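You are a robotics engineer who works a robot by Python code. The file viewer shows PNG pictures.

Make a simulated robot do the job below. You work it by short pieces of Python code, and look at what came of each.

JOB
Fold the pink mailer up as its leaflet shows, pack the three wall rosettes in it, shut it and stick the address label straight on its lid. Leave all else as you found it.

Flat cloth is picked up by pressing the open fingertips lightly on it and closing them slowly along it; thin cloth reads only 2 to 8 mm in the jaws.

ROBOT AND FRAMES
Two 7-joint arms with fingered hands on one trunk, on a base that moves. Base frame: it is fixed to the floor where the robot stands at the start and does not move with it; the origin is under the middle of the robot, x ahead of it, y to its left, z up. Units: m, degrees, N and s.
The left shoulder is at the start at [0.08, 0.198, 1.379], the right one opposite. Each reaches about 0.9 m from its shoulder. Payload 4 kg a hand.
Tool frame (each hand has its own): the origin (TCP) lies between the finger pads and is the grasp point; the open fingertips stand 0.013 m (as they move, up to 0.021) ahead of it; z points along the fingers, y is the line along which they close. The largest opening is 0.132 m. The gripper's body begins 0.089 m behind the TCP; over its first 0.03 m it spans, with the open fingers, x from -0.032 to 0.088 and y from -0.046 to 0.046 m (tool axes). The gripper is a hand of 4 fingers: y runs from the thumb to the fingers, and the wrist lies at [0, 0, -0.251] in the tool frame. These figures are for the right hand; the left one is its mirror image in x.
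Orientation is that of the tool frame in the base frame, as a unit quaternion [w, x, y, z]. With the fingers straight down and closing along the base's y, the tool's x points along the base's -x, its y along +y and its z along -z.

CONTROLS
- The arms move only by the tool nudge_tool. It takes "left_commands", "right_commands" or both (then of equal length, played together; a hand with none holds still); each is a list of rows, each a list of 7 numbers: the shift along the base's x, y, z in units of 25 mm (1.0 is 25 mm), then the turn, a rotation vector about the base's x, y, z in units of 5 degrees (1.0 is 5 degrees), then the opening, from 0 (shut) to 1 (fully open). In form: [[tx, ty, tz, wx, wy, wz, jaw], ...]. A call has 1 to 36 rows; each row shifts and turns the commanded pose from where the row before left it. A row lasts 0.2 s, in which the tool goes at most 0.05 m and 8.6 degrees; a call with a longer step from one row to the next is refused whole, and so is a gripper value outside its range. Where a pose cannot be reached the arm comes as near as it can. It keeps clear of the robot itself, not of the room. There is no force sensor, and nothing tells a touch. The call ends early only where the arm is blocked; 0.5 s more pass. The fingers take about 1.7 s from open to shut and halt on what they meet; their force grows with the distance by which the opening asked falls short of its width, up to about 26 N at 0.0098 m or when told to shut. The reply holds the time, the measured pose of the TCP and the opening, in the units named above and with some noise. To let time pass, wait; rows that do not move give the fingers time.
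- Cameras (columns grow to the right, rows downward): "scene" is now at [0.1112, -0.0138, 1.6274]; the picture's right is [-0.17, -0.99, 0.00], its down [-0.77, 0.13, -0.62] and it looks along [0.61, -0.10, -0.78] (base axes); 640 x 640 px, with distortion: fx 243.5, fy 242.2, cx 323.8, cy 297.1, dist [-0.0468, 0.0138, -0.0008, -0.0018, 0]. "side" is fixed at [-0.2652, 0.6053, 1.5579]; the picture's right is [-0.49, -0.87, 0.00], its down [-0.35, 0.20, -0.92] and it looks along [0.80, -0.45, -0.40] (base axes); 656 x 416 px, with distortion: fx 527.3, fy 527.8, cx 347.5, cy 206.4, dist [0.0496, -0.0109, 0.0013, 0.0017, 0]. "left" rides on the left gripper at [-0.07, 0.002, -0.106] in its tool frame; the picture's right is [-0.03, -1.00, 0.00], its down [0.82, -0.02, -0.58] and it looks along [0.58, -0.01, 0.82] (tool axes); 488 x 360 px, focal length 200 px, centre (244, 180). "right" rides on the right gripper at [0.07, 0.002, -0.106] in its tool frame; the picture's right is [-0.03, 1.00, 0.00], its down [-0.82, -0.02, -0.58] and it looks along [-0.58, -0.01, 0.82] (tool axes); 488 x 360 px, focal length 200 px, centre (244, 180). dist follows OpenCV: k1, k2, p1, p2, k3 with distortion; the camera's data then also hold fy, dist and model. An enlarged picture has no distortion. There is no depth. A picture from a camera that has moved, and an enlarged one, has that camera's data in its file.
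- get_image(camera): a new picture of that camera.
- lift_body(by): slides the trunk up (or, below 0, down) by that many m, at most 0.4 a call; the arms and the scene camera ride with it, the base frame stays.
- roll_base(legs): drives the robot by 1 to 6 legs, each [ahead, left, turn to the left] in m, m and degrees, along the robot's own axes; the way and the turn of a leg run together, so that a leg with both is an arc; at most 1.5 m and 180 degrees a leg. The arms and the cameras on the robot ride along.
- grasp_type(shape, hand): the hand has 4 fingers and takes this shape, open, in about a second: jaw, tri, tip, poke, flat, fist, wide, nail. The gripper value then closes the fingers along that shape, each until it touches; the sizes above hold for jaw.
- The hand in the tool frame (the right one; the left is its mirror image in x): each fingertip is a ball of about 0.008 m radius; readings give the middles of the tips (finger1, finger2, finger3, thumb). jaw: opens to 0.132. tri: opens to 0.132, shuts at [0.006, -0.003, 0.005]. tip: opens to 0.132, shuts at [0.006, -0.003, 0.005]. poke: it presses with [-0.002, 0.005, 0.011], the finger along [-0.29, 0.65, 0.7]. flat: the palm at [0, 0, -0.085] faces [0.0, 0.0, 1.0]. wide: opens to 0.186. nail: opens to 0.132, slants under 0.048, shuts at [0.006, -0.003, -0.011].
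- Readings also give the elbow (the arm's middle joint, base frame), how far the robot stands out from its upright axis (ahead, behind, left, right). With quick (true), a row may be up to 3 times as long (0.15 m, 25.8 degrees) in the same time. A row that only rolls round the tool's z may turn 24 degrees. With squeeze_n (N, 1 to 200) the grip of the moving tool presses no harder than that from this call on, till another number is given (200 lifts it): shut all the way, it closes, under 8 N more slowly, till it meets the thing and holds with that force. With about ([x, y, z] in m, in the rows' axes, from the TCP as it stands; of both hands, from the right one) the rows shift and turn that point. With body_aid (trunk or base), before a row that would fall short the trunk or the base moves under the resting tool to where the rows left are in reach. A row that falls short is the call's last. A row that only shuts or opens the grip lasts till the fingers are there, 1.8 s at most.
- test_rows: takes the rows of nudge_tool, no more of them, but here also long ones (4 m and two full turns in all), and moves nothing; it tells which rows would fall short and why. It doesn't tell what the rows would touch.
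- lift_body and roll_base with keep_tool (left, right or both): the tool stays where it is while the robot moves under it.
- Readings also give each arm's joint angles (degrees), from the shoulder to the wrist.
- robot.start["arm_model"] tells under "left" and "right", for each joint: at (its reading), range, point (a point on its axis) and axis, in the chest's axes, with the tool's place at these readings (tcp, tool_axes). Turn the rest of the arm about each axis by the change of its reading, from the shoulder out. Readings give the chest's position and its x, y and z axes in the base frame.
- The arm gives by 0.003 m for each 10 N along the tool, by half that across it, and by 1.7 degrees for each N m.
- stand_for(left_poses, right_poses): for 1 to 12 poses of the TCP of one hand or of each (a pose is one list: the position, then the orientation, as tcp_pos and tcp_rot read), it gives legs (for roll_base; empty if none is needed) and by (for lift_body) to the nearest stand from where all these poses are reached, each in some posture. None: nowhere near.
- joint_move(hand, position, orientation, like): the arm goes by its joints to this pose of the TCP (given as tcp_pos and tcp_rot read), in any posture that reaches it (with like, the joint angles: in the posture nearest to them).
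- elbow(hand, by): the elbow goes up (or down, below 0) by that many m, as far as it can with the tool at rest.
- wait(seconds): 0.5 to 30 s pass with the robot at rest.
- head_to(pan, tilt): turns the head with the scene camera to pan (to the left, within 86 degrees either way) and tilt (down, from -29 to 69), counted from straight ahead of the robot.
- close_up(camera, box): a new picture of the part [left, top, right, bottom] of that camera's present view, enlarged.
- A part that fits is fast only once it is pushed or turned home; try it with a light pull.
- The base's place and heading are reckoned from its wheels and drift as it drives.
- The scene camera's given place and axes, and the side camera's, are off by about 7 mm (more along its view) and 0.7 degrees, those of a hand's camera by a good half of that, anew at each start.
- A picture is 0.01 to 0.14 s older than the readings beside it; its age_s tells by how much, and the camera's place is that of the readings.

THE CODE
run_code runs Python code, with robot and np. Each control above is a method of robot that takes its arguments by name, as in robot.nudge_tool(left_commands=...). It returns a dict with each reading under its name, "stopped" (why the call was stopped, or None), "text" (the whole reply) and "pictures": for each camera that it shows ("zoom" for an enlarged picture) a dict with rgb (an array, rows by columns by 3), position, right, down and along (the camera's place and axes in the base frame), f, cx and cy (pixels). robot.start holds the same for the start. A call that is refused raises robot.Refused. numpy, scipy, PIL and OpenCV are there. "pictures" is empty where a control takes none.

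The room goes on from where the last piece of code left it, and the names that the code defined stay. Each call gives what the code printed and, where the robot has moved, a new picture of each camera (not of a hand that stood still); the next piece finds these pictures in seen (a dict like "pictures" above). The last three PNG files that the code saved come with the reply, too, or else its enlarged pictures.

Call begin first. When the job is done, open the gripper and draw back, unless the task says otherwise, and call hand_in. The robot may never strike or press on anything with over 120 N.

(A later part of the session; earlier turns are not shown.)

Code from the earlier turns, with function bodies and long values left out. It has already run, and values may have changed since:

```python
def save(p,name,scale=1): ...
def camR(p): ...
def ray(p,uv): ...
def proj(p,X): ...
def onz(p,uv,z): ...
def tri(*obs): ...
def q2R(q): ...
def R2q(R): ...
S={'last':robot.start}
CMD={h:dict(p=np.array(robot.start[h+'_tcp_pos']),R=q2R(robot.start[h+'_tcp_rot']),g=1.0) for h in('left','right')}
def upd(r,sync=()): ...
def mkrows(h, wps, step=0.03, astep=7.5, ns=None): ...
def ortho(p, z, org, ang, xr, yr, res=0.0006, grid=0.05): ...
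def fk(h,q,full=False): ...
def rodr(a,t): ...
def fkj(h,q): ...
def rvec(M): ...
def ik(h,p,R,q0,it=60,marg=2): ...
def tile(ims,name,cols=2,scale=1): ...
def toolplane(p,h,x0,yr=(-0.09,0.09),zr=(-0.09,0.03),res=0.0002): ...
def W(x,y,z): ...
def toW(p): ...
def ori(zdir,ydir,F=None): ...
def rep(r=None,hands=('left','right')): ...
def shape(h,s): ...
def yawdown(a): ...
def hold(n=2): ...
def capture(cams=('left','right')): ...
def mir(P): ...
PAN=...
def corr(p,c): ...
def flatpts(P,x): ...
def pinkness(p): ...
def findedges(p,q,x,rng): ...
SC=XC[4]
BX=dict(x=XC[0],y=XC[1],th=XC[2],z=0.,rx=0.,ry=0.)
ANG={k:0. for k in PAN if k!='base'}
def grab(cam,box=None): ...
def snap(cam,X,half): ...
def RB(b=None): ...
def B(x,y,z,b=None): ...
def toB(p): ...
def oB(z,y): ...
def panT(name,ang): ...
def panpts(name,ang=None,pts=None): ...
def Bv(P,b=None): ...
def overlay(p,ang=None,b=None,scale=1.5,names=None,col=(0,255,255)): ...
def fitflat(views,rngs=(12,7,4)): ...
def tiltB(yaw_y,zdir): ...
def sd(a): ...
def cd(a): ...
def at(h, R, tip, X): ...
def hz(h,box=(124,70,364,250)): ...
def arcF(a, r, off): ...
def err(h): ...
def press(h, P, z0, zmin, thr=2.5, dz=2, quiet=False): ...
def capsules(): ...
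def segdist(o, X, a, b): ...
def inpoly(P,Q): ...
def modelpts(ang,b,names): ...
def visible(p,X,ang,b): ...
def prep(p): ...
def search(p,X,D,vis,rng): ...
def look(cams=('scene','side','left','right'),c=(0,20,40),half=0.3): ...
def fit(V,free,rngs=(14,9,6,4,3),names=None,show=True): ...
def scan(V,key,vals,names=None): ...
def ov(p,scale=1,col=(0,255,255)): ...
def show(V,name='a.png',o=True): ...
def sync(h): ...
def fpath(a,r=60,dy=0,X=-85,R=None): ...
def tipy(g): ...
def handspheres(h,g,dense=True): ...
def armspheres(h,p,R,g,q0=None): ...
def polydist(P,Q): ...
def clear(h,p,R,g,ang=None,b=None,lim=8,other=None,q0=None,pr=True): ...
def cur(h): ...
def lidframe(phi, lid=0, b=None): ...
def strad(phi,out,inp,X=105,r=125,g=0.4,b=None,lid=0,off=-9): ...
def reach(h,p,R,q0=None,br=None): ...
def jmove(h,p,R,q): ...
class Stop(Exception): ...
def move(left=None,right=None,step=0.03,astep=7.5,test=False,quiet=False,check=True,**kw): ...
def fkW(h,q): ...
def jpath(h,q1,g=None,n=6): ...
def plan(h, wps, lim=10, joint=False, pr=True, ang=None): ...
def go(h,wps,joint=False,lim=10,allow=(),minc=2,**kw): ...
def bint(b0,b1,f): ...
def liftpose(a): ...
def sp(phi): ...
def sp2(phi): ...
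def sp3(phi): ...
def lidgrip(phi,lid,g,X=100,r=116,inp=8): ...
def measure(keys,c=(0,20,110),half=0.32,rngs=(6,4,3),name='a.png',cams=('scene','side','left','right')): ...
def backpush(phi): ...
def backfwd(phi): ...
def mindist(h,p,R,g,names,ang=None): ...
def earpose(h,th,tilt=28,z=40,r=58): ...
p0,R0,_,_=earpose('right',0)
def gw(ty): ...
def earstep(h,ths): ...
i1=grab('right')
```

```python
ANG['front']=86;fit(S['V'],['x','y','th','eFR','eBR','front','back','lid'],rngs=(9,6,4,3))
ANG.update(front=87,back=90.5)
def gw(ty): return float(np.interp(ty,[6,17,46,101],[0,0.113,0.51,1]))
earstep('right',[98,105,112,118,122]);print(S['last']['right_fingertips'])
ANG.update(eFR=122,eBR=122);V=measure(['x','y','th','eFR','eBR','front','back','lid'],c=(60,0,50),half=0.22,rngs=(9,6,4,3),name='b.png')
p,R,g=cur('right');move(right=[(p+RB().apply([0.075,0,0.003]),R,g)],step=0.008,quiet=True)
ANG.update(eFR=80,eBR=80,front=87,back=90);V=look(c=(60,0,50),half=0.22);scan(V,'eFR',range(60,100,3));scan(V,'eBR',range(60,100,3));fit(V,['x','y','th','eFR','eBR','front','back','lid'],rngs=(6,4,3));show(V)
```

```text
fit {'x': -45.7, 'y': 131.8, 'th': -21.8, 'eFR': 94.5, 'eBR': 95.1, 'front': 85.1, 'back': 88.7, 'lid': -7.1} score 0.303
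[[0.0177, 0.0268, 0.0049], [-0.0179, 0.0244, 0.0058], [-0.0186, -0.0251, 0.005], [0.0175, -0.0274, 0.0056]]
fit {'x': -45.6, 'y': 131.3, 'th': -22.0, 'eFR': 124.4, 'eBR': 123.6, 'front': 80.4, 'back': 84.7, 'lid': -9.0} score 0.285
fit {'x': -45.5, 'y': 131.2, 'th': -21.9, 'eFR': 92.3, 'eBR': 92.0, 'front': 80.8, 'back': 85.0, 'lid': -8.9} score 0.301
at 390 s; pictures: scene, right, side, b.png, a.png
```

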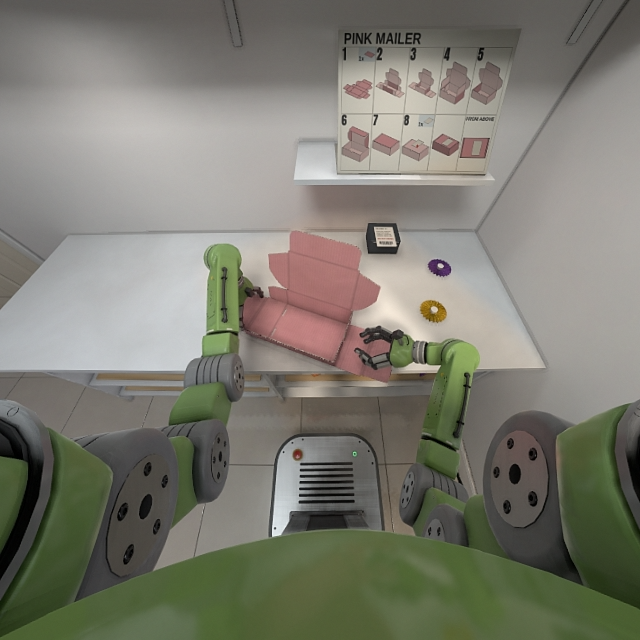

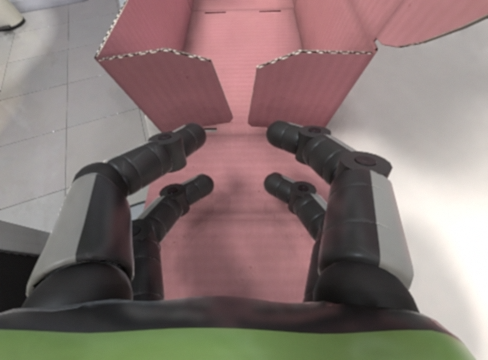

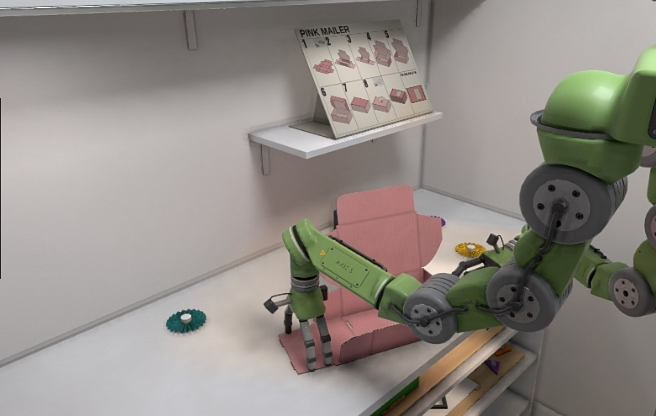

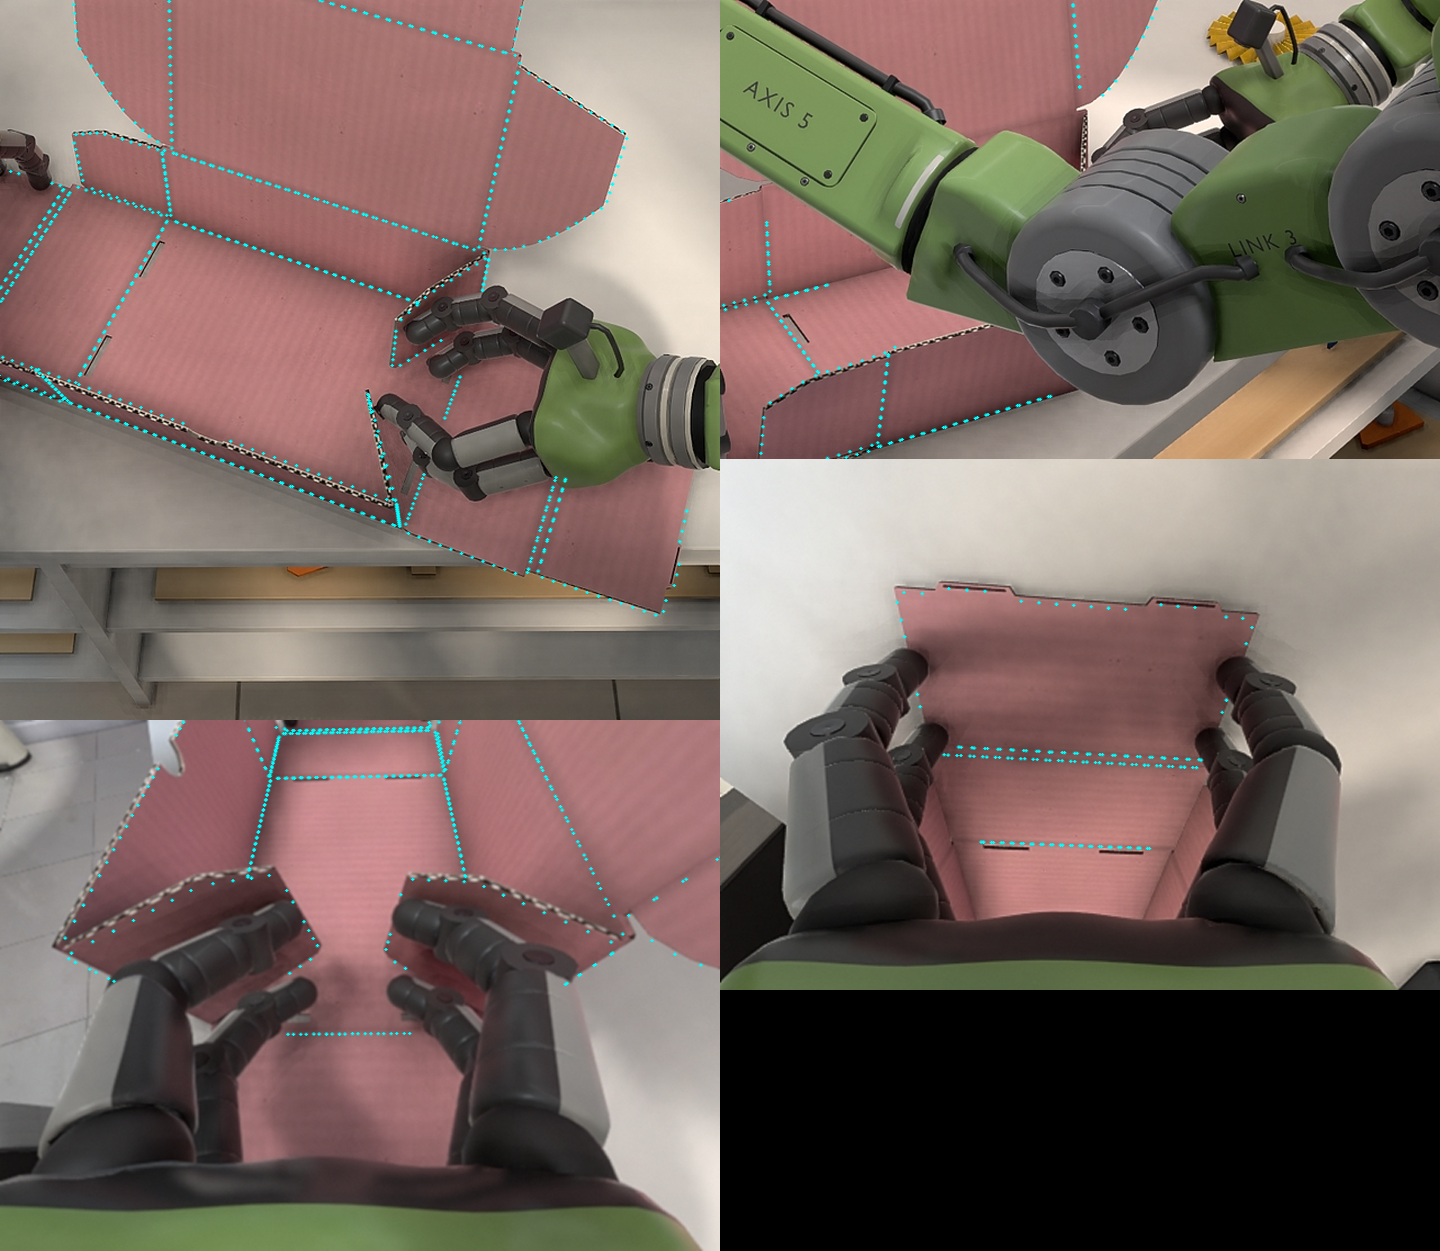

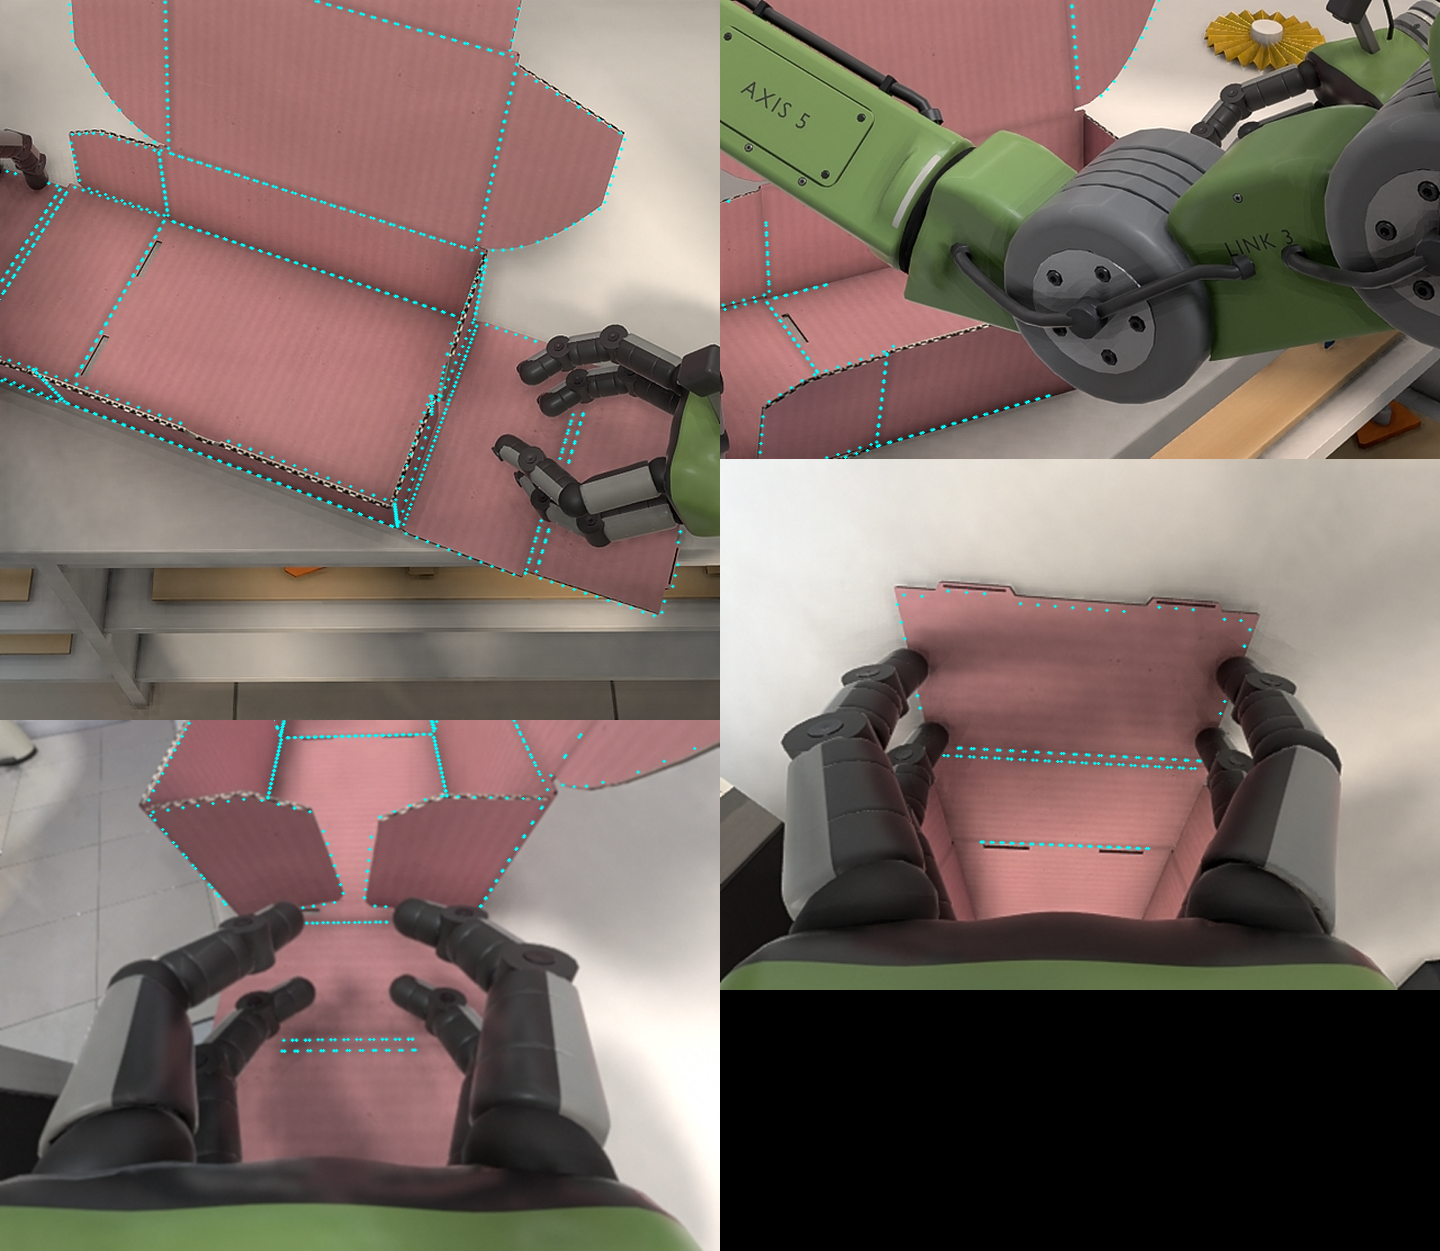

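```python
move(left=[(B(-234,0,60),None,None),(W(-330,130,150),yawdown(90),None)],right=[(B(190,-1,130),None,None)],quiet=True)
shape('right','jaw')
def frontY(z): return -75.9-z/np.tan(np.radians(ANG['front']))
def turnbox(h,b1,ysign,lift=2,X=0):
    R=lambda b:ori([0,0,-1],[0,ysign,0],RB(b))
    go(h,[(B(X,frontY(55),115),R(BX),0.3)],joint=True,quiet=True)
    go(h,[(B(X,frontY(55),57),R(BX),0.3)],quiet=True,step=0.015)
    move(**{h:[(None,None,0)]},squeeze_n=15,quiet=True)
    b0=dict(BX);y=frontY(55);n=int(max(abs(b1['th']-b0['th'])/4,np.hypot(b1['x']-b0['x'],b1['y']-b0['y'])/15))+2
    move(**{h:[(B(X,y,57+lift,bint(b0,b1,f)),R(bint(b0,b1,f)),None) for f in np.linspace(0,1,n)]+[(B(X,y,57,b1),None,None)]},step=0.008,astep=2,quiet=True)
    BX.update(b1)
    move(**{h:[(None,None,0.3)]},squeeze_n=200,quiet=True)
    move(**{h:[(B(X,y,115),None,None)]})
print(reach('right',B(0,-80,115),oB([0,0,-1],[0,1,0])),reach('right',B(0,-80,115),oB([0,0,-1],[0,-1,0])))
turnbox('right',dict(BX,x=0,y=130,th=18),1)
V=measure(['x','y','th','eFR','eBR','front','back','lid'],rngs=(12,9,6,4,3))
```

```text
(True, array([ -41.,   -9.,   64.,   60.,   67., -156.,  130.])) (True, array([ -41.,   -8.,   62.,   62.,   69., -159.,  -48.]))
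plan right [ -41   -8   61   64   72 -161  135] {'eFR:Mtip': 2, 'eFR:Md': 0, 'eBR:Ptip': 3, 'eBR:Pd': 2, 'eFR:Ptip': 6, 'eFR:Pd': 7, 'eFR:Mm': 10, 'eBR:Pm': 2, 'front:Mtip': 8, 'front:Md': 10}
Traceback (most recent call last):
  File "code65", line 15, in <module>
    turnbox('right',dict(BX,x=0,y=130,th=18),1)
    ~~~~~~~^^^^^^^^^^^^^^^^^^^^^^^^^^^^^^^^^^^^
  File "code65", line 6, in turnbox
    go(h,[(B(X,frontY(55),115),R(BX),0.3)],joint=True,quiet=True)
    ~~^^^^^^^^^^^^^^^^^^^^^^^^^^^^^^^^^^^^^^^^^^^^^^^^^^^^^^^^^^^
  File "code41", line 27, in go
    if bad: raise Stop('collision planned '+str(bad))
            ^^^^^^^^^^^^^^^^^^^^^^^^^^^^^^^^^^^^^^^^^
Stop: collision planned {'eFR:Md': 0}
at 393 s; pictures: scene, right, left, side
```

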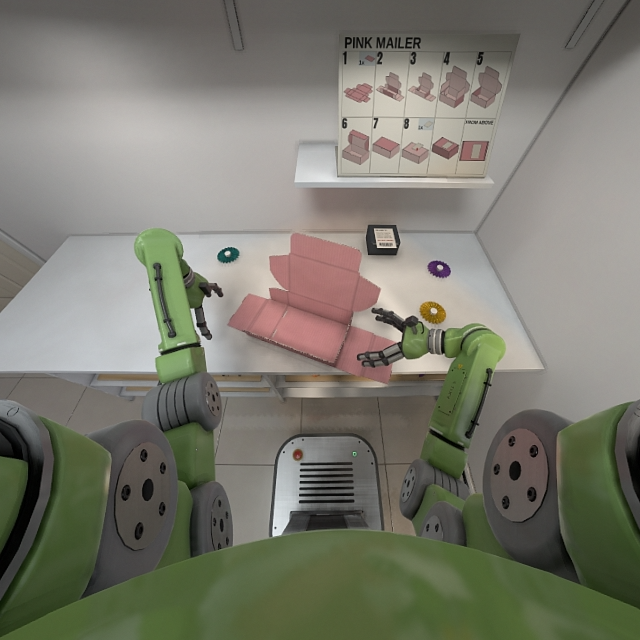

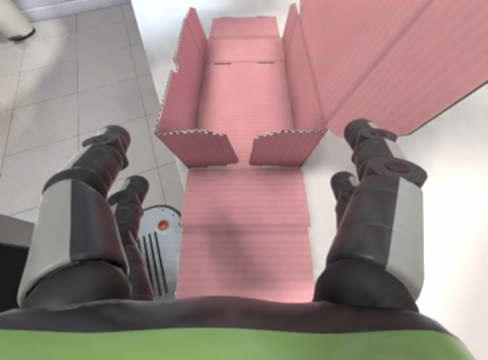

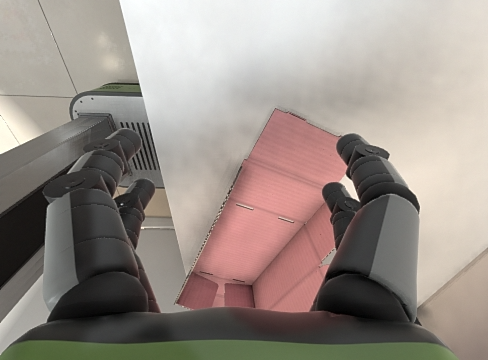

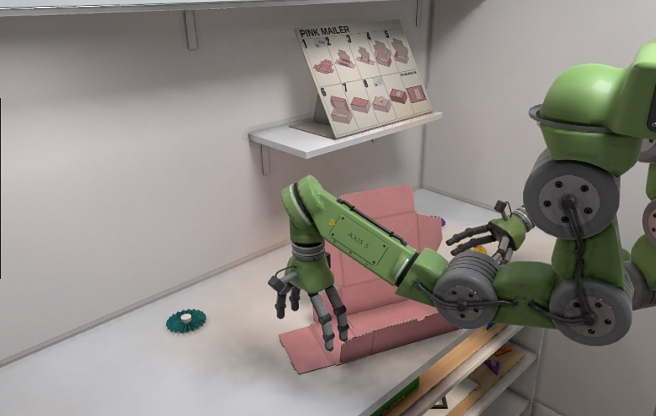

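```python
move(right=[(None,None,0.3)],quiet=True)
r=robot.lift_body(by=0.03,keep_tool='both');upd(r)
def turnbox(h,b1,ysign,lift=2,X=0,via=()):
    R=lambda b:ori([0,0,-1],[0,ysign,0],RB(b))
    go(h,list(via)+[(B(X,frontY(55),112),R(BX),0.3)],quiet=True)
    go(h,[(B(X,frontY(55),57),R(BX),0.3)],quiet=True,step=0.015)
    move(**{h:[(None,None,0)]},squeeze_n=15,quiet=True)
    b0=dict(BX);y=frontY(55);n=int(max(abs(b1['th']-b0['th'])/4,np.hypot(b1['x']-b0['x'],b1['y']-b0['y'])/15))+2
    move(**{h:[(B(X,y,57+lift,bint(b0,b1,f)),R(bint(b0,b1,f)),None) for f in np.linspace(0,1,n)]+[(B(X,y,57,b1),None,None)]},step=0.008,astep=2,quiet=True)
    BX.update(b1)
    move(**{h:[(None,None,0.3)]},squeeze_n=200,quiet=True)
    move(**{h:[(B(X,y,112),None,None)]})
turnbox('right',dict(BX,x=0,y=130,th=18),1,via=[(B(150,-60,135),oB([-0.6,0,-0.8],[0,1,0]),0.3)])
V=measure(['x','y','th','eFR','eBR','front','back','lid'],rngs=(12,9,6,4,3))
```

```text
right W [ 24.3  48.2 113.2] err [-1.9 -1.2  1.2] deg [0.  0.  0.1] w 0.0395 J [ -30  -22   60   77   65 -154   77]
 t 409.9 chest z 1.3351
fit {'x': 1.5, 'y': 128.4, 'th': 18.2, 'eFR': 95.8, 'eBR': 95.7, 'front': 82.6, 'back': 83.8, 'lid': -7.5} score 0.285
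at 410 s; pictures: scene, right, side, a.png
```

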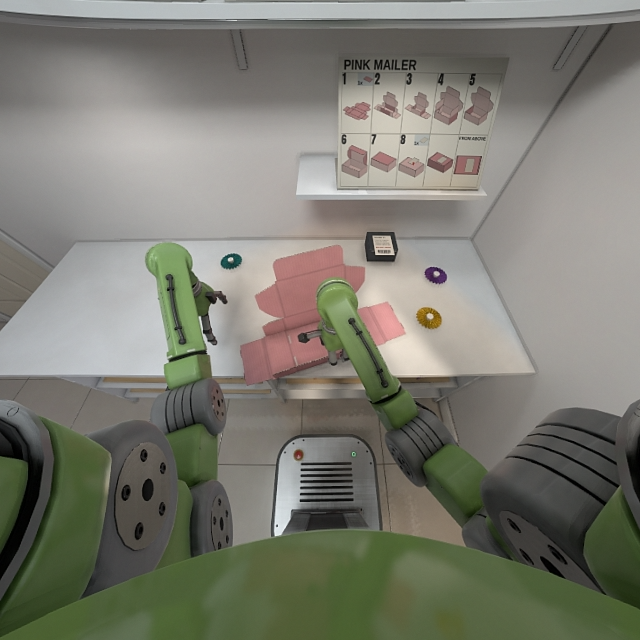

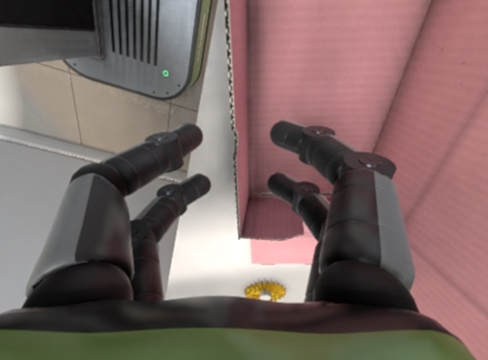

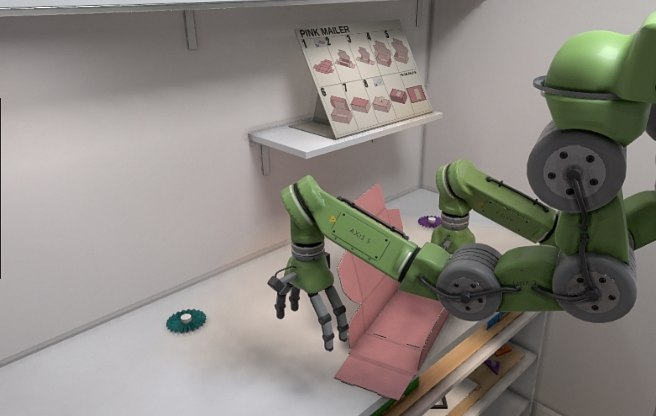

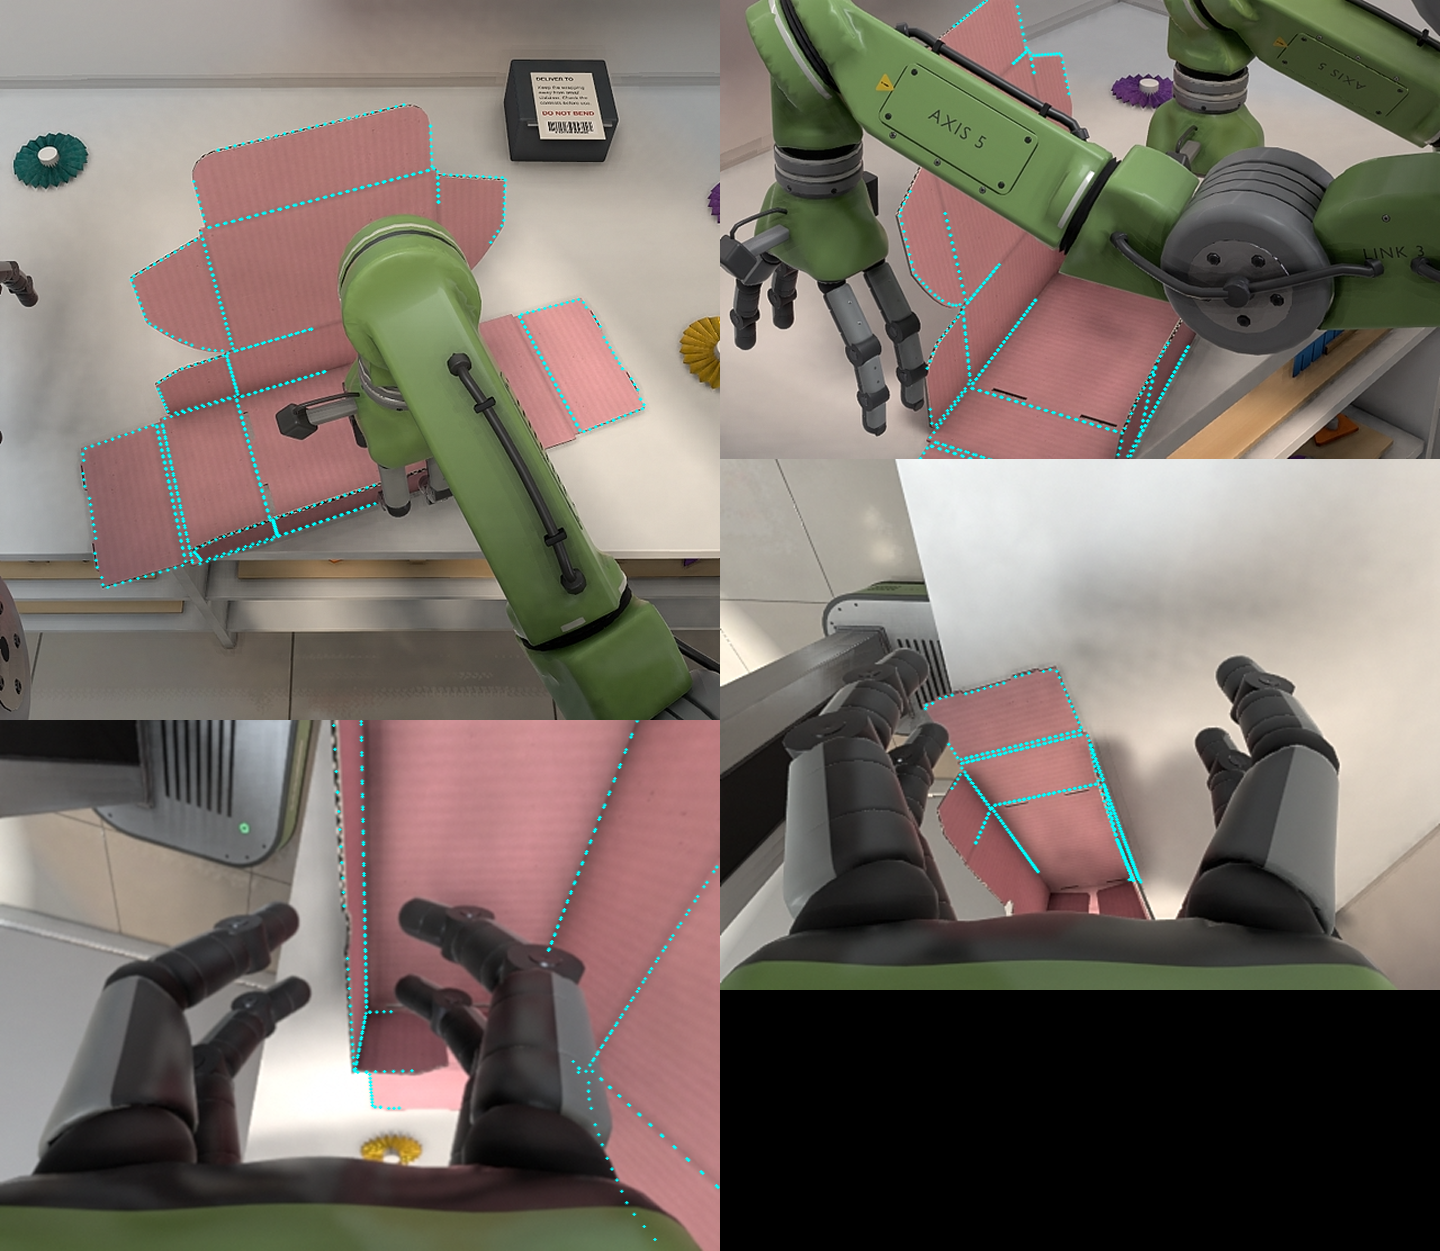

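```python
ANG.update(eFR=93,eBR=93)
RhR=oB([0,0,-1],[-1,0,0])
go('right',[(B(10,-30,112),oB([0,0,-1],[-1,1,0]),0.3),(B(15,-5,105),RhR,0.3)],quiet=True)
move(right=[(None,None,1)],quiet=True)
go('right',[(B(15,-5,30),RhR,1)],quiet=True)
press('right',lambda z:B(15,-5,z),14,0,thr=7)
p0,R0,_,_=earpose('left',0)
go('left',[(W(-350,100,130),yawdown(150),0.3),(W(-350,100,130),yawdown(215),0.3),(W(-330,80,120),ori([0.3,0.1,-1],[0,1,0]),0.3),(B(-250,-1,80),R0,0.3)],quiet=True)
shape('left','wide');sync(['left'])
V=measure(['x','y','th','front','back','lid','eFL','eBL'],name=None)
p0,R0,_,_=earpose('left',0)
move(left=[(B(-228,-1,44),R0,1),(B(-178,-1,44),R0,1)],step=0.012)
V=measure(['x','y','th','front','back','lid','eFL','eBL'],c=(-60,0,50),half=0.24)
```

```text
press right z 6 err [-3.4  0.7  7.6]
sync left [ 1.6 -0.3 -4.4]
fit {'x': 0.9, 'y': 128.6, 'th': 18.1, 'front': 82.2, 'back': 83.7, 'lid': -7.2, 'eFL': -0.4, 'eBL': -0.6} score 0.283
left W [-166.7   70.8   45.4] err [ 1.3 -1.6  1.4] deg [-0.1  0.  -0.2] w 0.1851 J [  35  -36   76   34   99 -119   19]
 t 430.5 chest z 1.3208
fit {'x': 1.5, 'y': 128.7, 'th': 18.1, 'front': 82.1, 'back': 83.7, 'lid': -7.4, 'eFL': -0.4, 'eBL': 0.4} score 0.293
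at 431 s; pictures: scene, right, left, side, a.png
```

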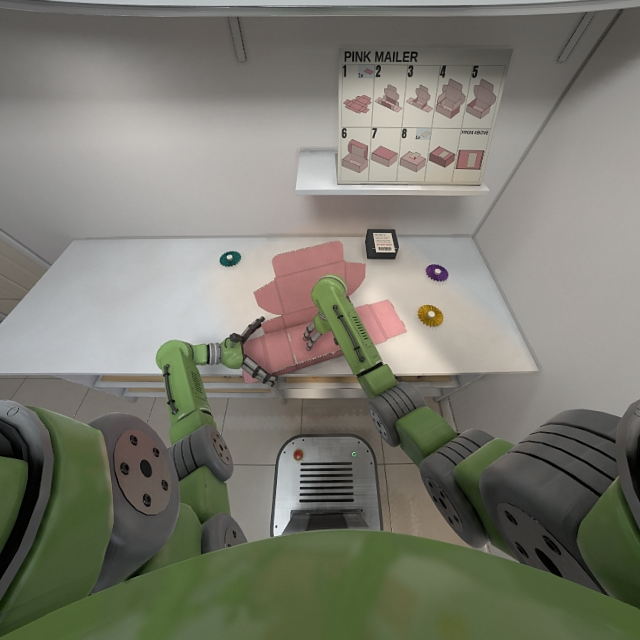

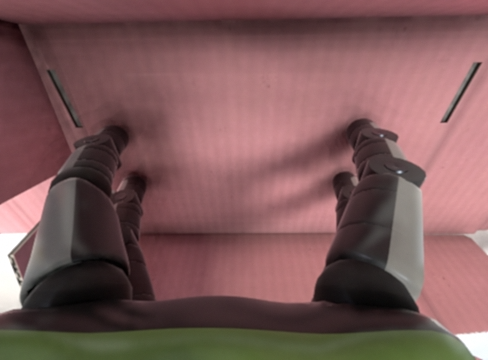

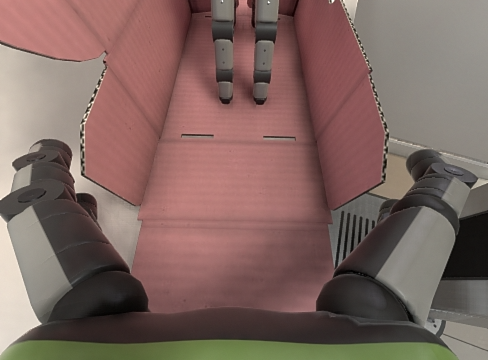

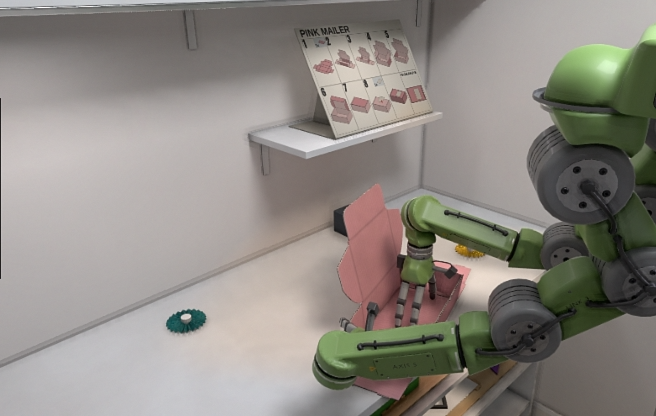

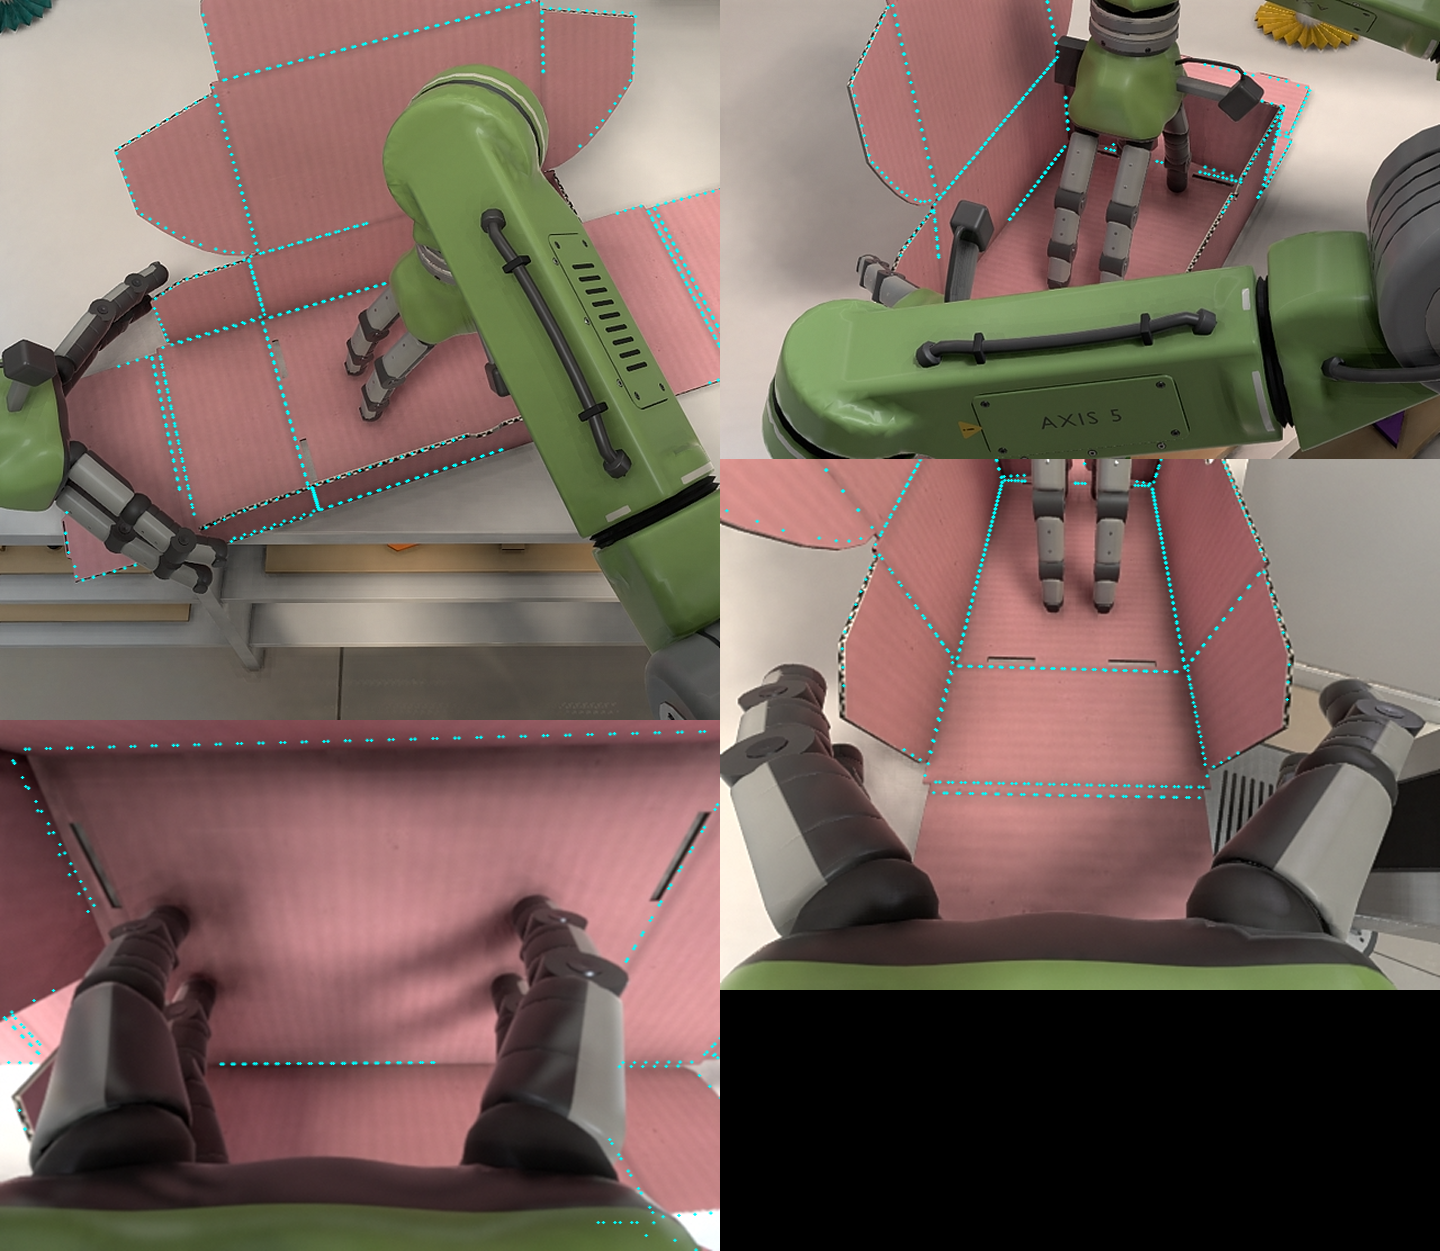

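```python
earstep('left',[0,8,15,22,30])
V=measure(['x','y','th','front','back','lid'],c=(-60,0,50),half=0.24,name=None)
ANG.update(front=88,back=90)
earstep('left',[38,45,52,60,68,75,82,90]);print(S['last']['left_fingertips'])
ANG.update(eFL=90,eBL=90);V=measure(['x','y','th','eFL','eBL','front','back','lid'],c=(-60,0,50),half=0.22,rngs=(9,6,4,3),name=None)
earstep('left',[98,105,112,118,121])
ANG.update(eFL=121,eBL=121);V=measure(['x','y','th','eFL','eBL','front','back','lid'],c=(-60,0,50),half=0.22,rngs=(9,6,4,3),name='b.png')
p,R,g=cur('left');move(left=[(p+RB().apply([-0.075,0,0.003]),R,g)],step=0.008,quiet=True)
ANG.update(eFL=88,eBL=88);V=look(c=(-60,0,50),half=0.22);scan(V,'eFL',range(60,100,3));scan(V,'eBL',range(60,100,3));fit(V,['x','y','th','eFL','eBL','front','back','lid'],rngs=(6,4,3));show(V)
```

```text
fit {'x': 1.8, 'y': 128.4, 'th': 18.2, 'front': 88.2, 'back': 86.1, 'lid': -5.2} score 0.237
[[-0.0176, 0.0208, 0.0049], [0.0173, 0.0196, 0.0048], [0.0174, -0.0194, 0.005], [-0.0194, -0.0222, 0.0055]]
fit {'x': 1.4, 'y': 128.6, 'th': 18.0, 'eFL': 95.3, 'eBL': 90.7, 'front': 83.8, 'back': 83.9, 'lid': -7.2} score 0.298
fit {'x': 1.0, 'y': 128.8, 'th': 18.0, 'eFL': 122.3, 'eBL': 114.6, 'front': 81.2, 'back': 81.4, 'lid': -7.2} score 0.331
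fit {'x': 1.2, 'y': 128.6, 'th': 18.0, 'eFL': 89.0, 'eBL': 92.9, 'front': 80.6, 'back': 80.8, 'lid': -6.6} score 0.324
at 464 s; pictures: scene, left, side, b.png, a.png
```

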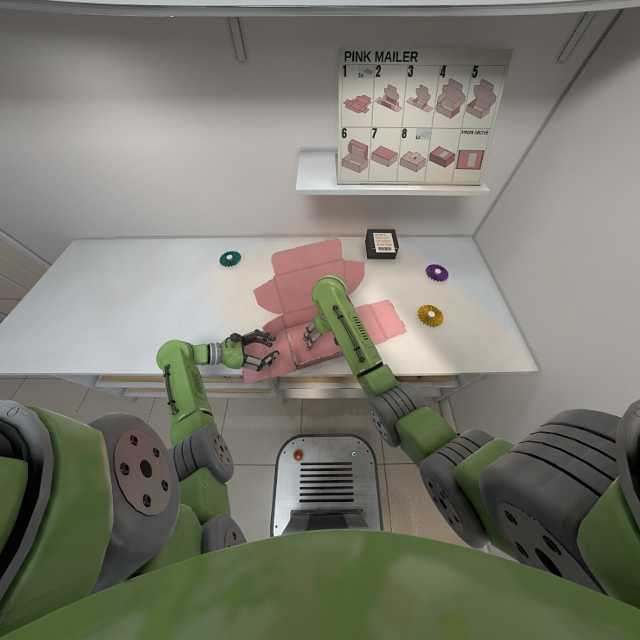

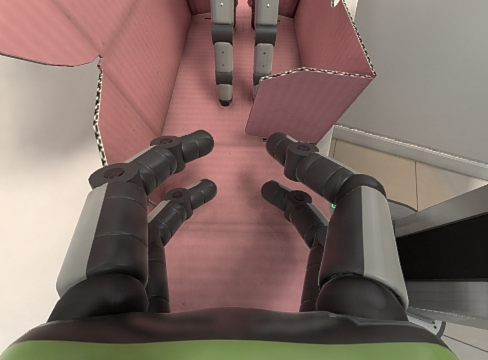

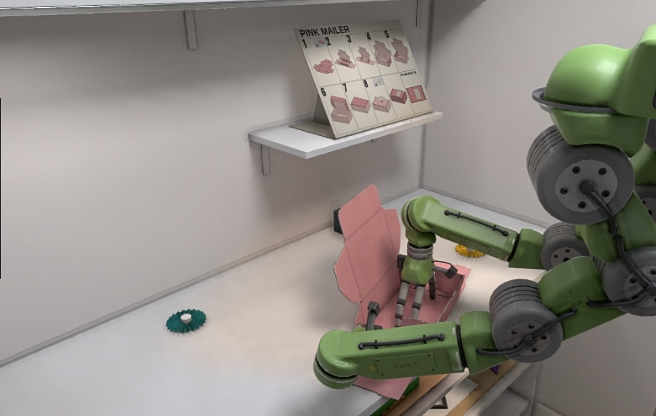

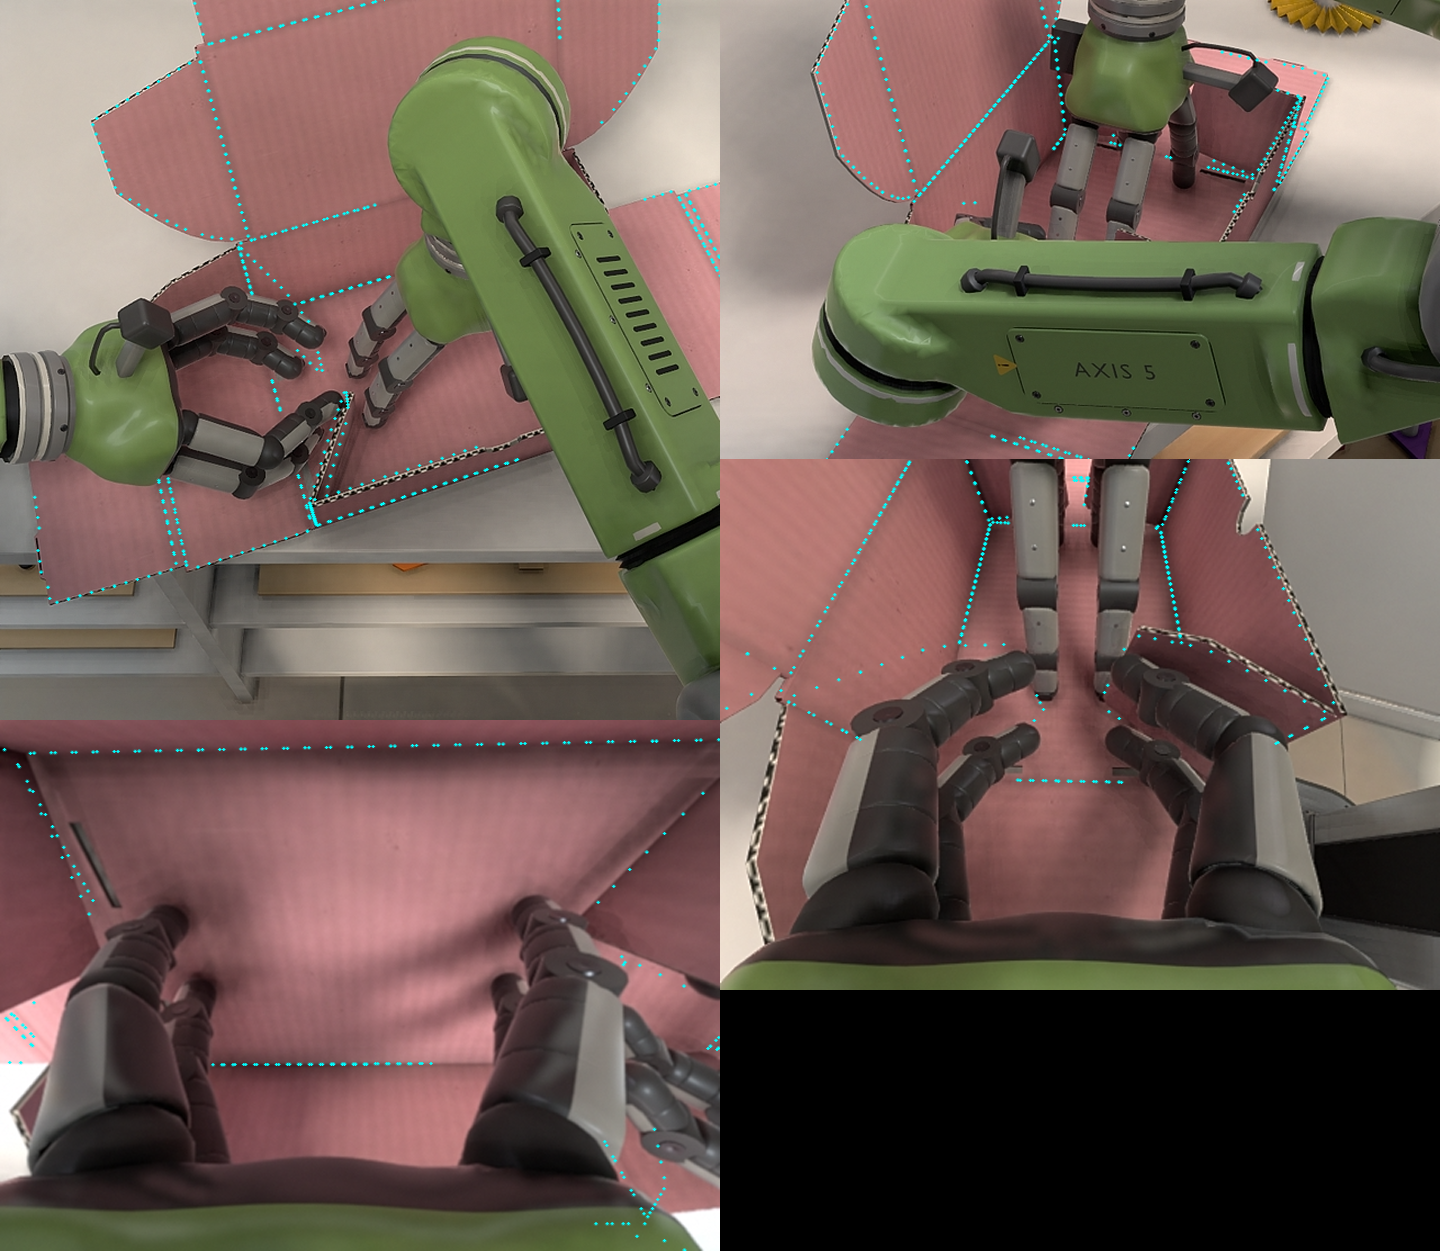

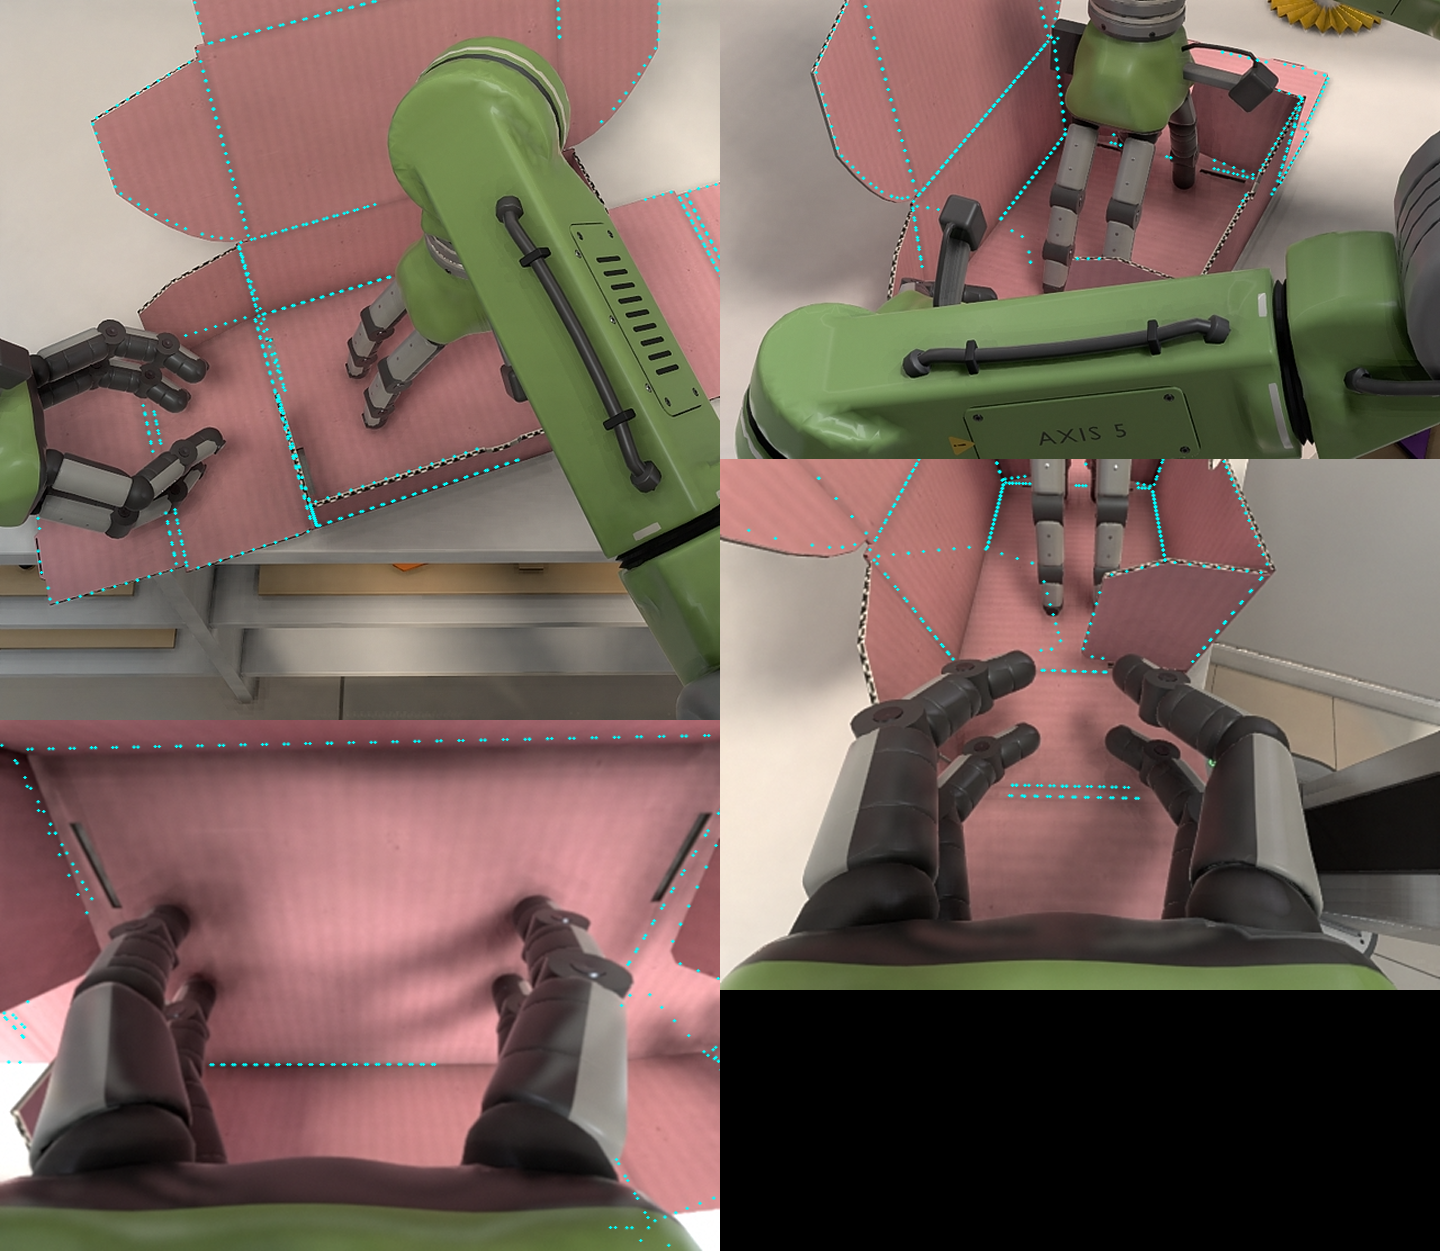

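```python
ANG['eBL']=8;fit(S['V'],['eBL'],rngs=(8,5,3))
move(left=[(B(-228,3,44),None,None)],quiet=True);move(left=[(None,None,1)],quiet=True)
move(left=[(B(-165,3,44),None,None)],step=0.012,quiet=True)
ims=[grab('left')]
for ty in(85,72,60,50):
    move(left=[(None,None,gw(ty))],quiet=True);print(ty,S['last']['left_fingertips'][:2]);ims.append(grab('left'))
tile(ims,'b.png',3)
V=look(c=(-60,0,50),half=0.22);scan(V,'eBL',range(20,70,3));fit(V,['x','y','th','eFL','eBL','front','back','lid'],rngs=(6,4,3));show(V)
```

```text
fit {'eBL': 15.1} score 0.328
85 [[-0.0176, 0.0885, -0.0036], [0.0175, 0.0872, -0.0032]]
72 [[-0.018, 0.0765, 0.0039], [0.0181, 0.0781, 0.0031]]
60 [[-0.0181, 0.074, 0.0041], [0.0179, 0.0646, 0.0061]]
50 [[-0.0182, 0.06, 0.0056], [0.0177, 0.0595, 0.0051]]
fit {'x': 1.8, 'y': 129.0, 'th': 18.1, 'eFL': 88.0, 'eBL': 37.7, 'front': 80.1, 'back': 88.1, 'lid': -22.7} score 0.302
at 476 s; pictures: scene, left, side, b.png, a.png
```

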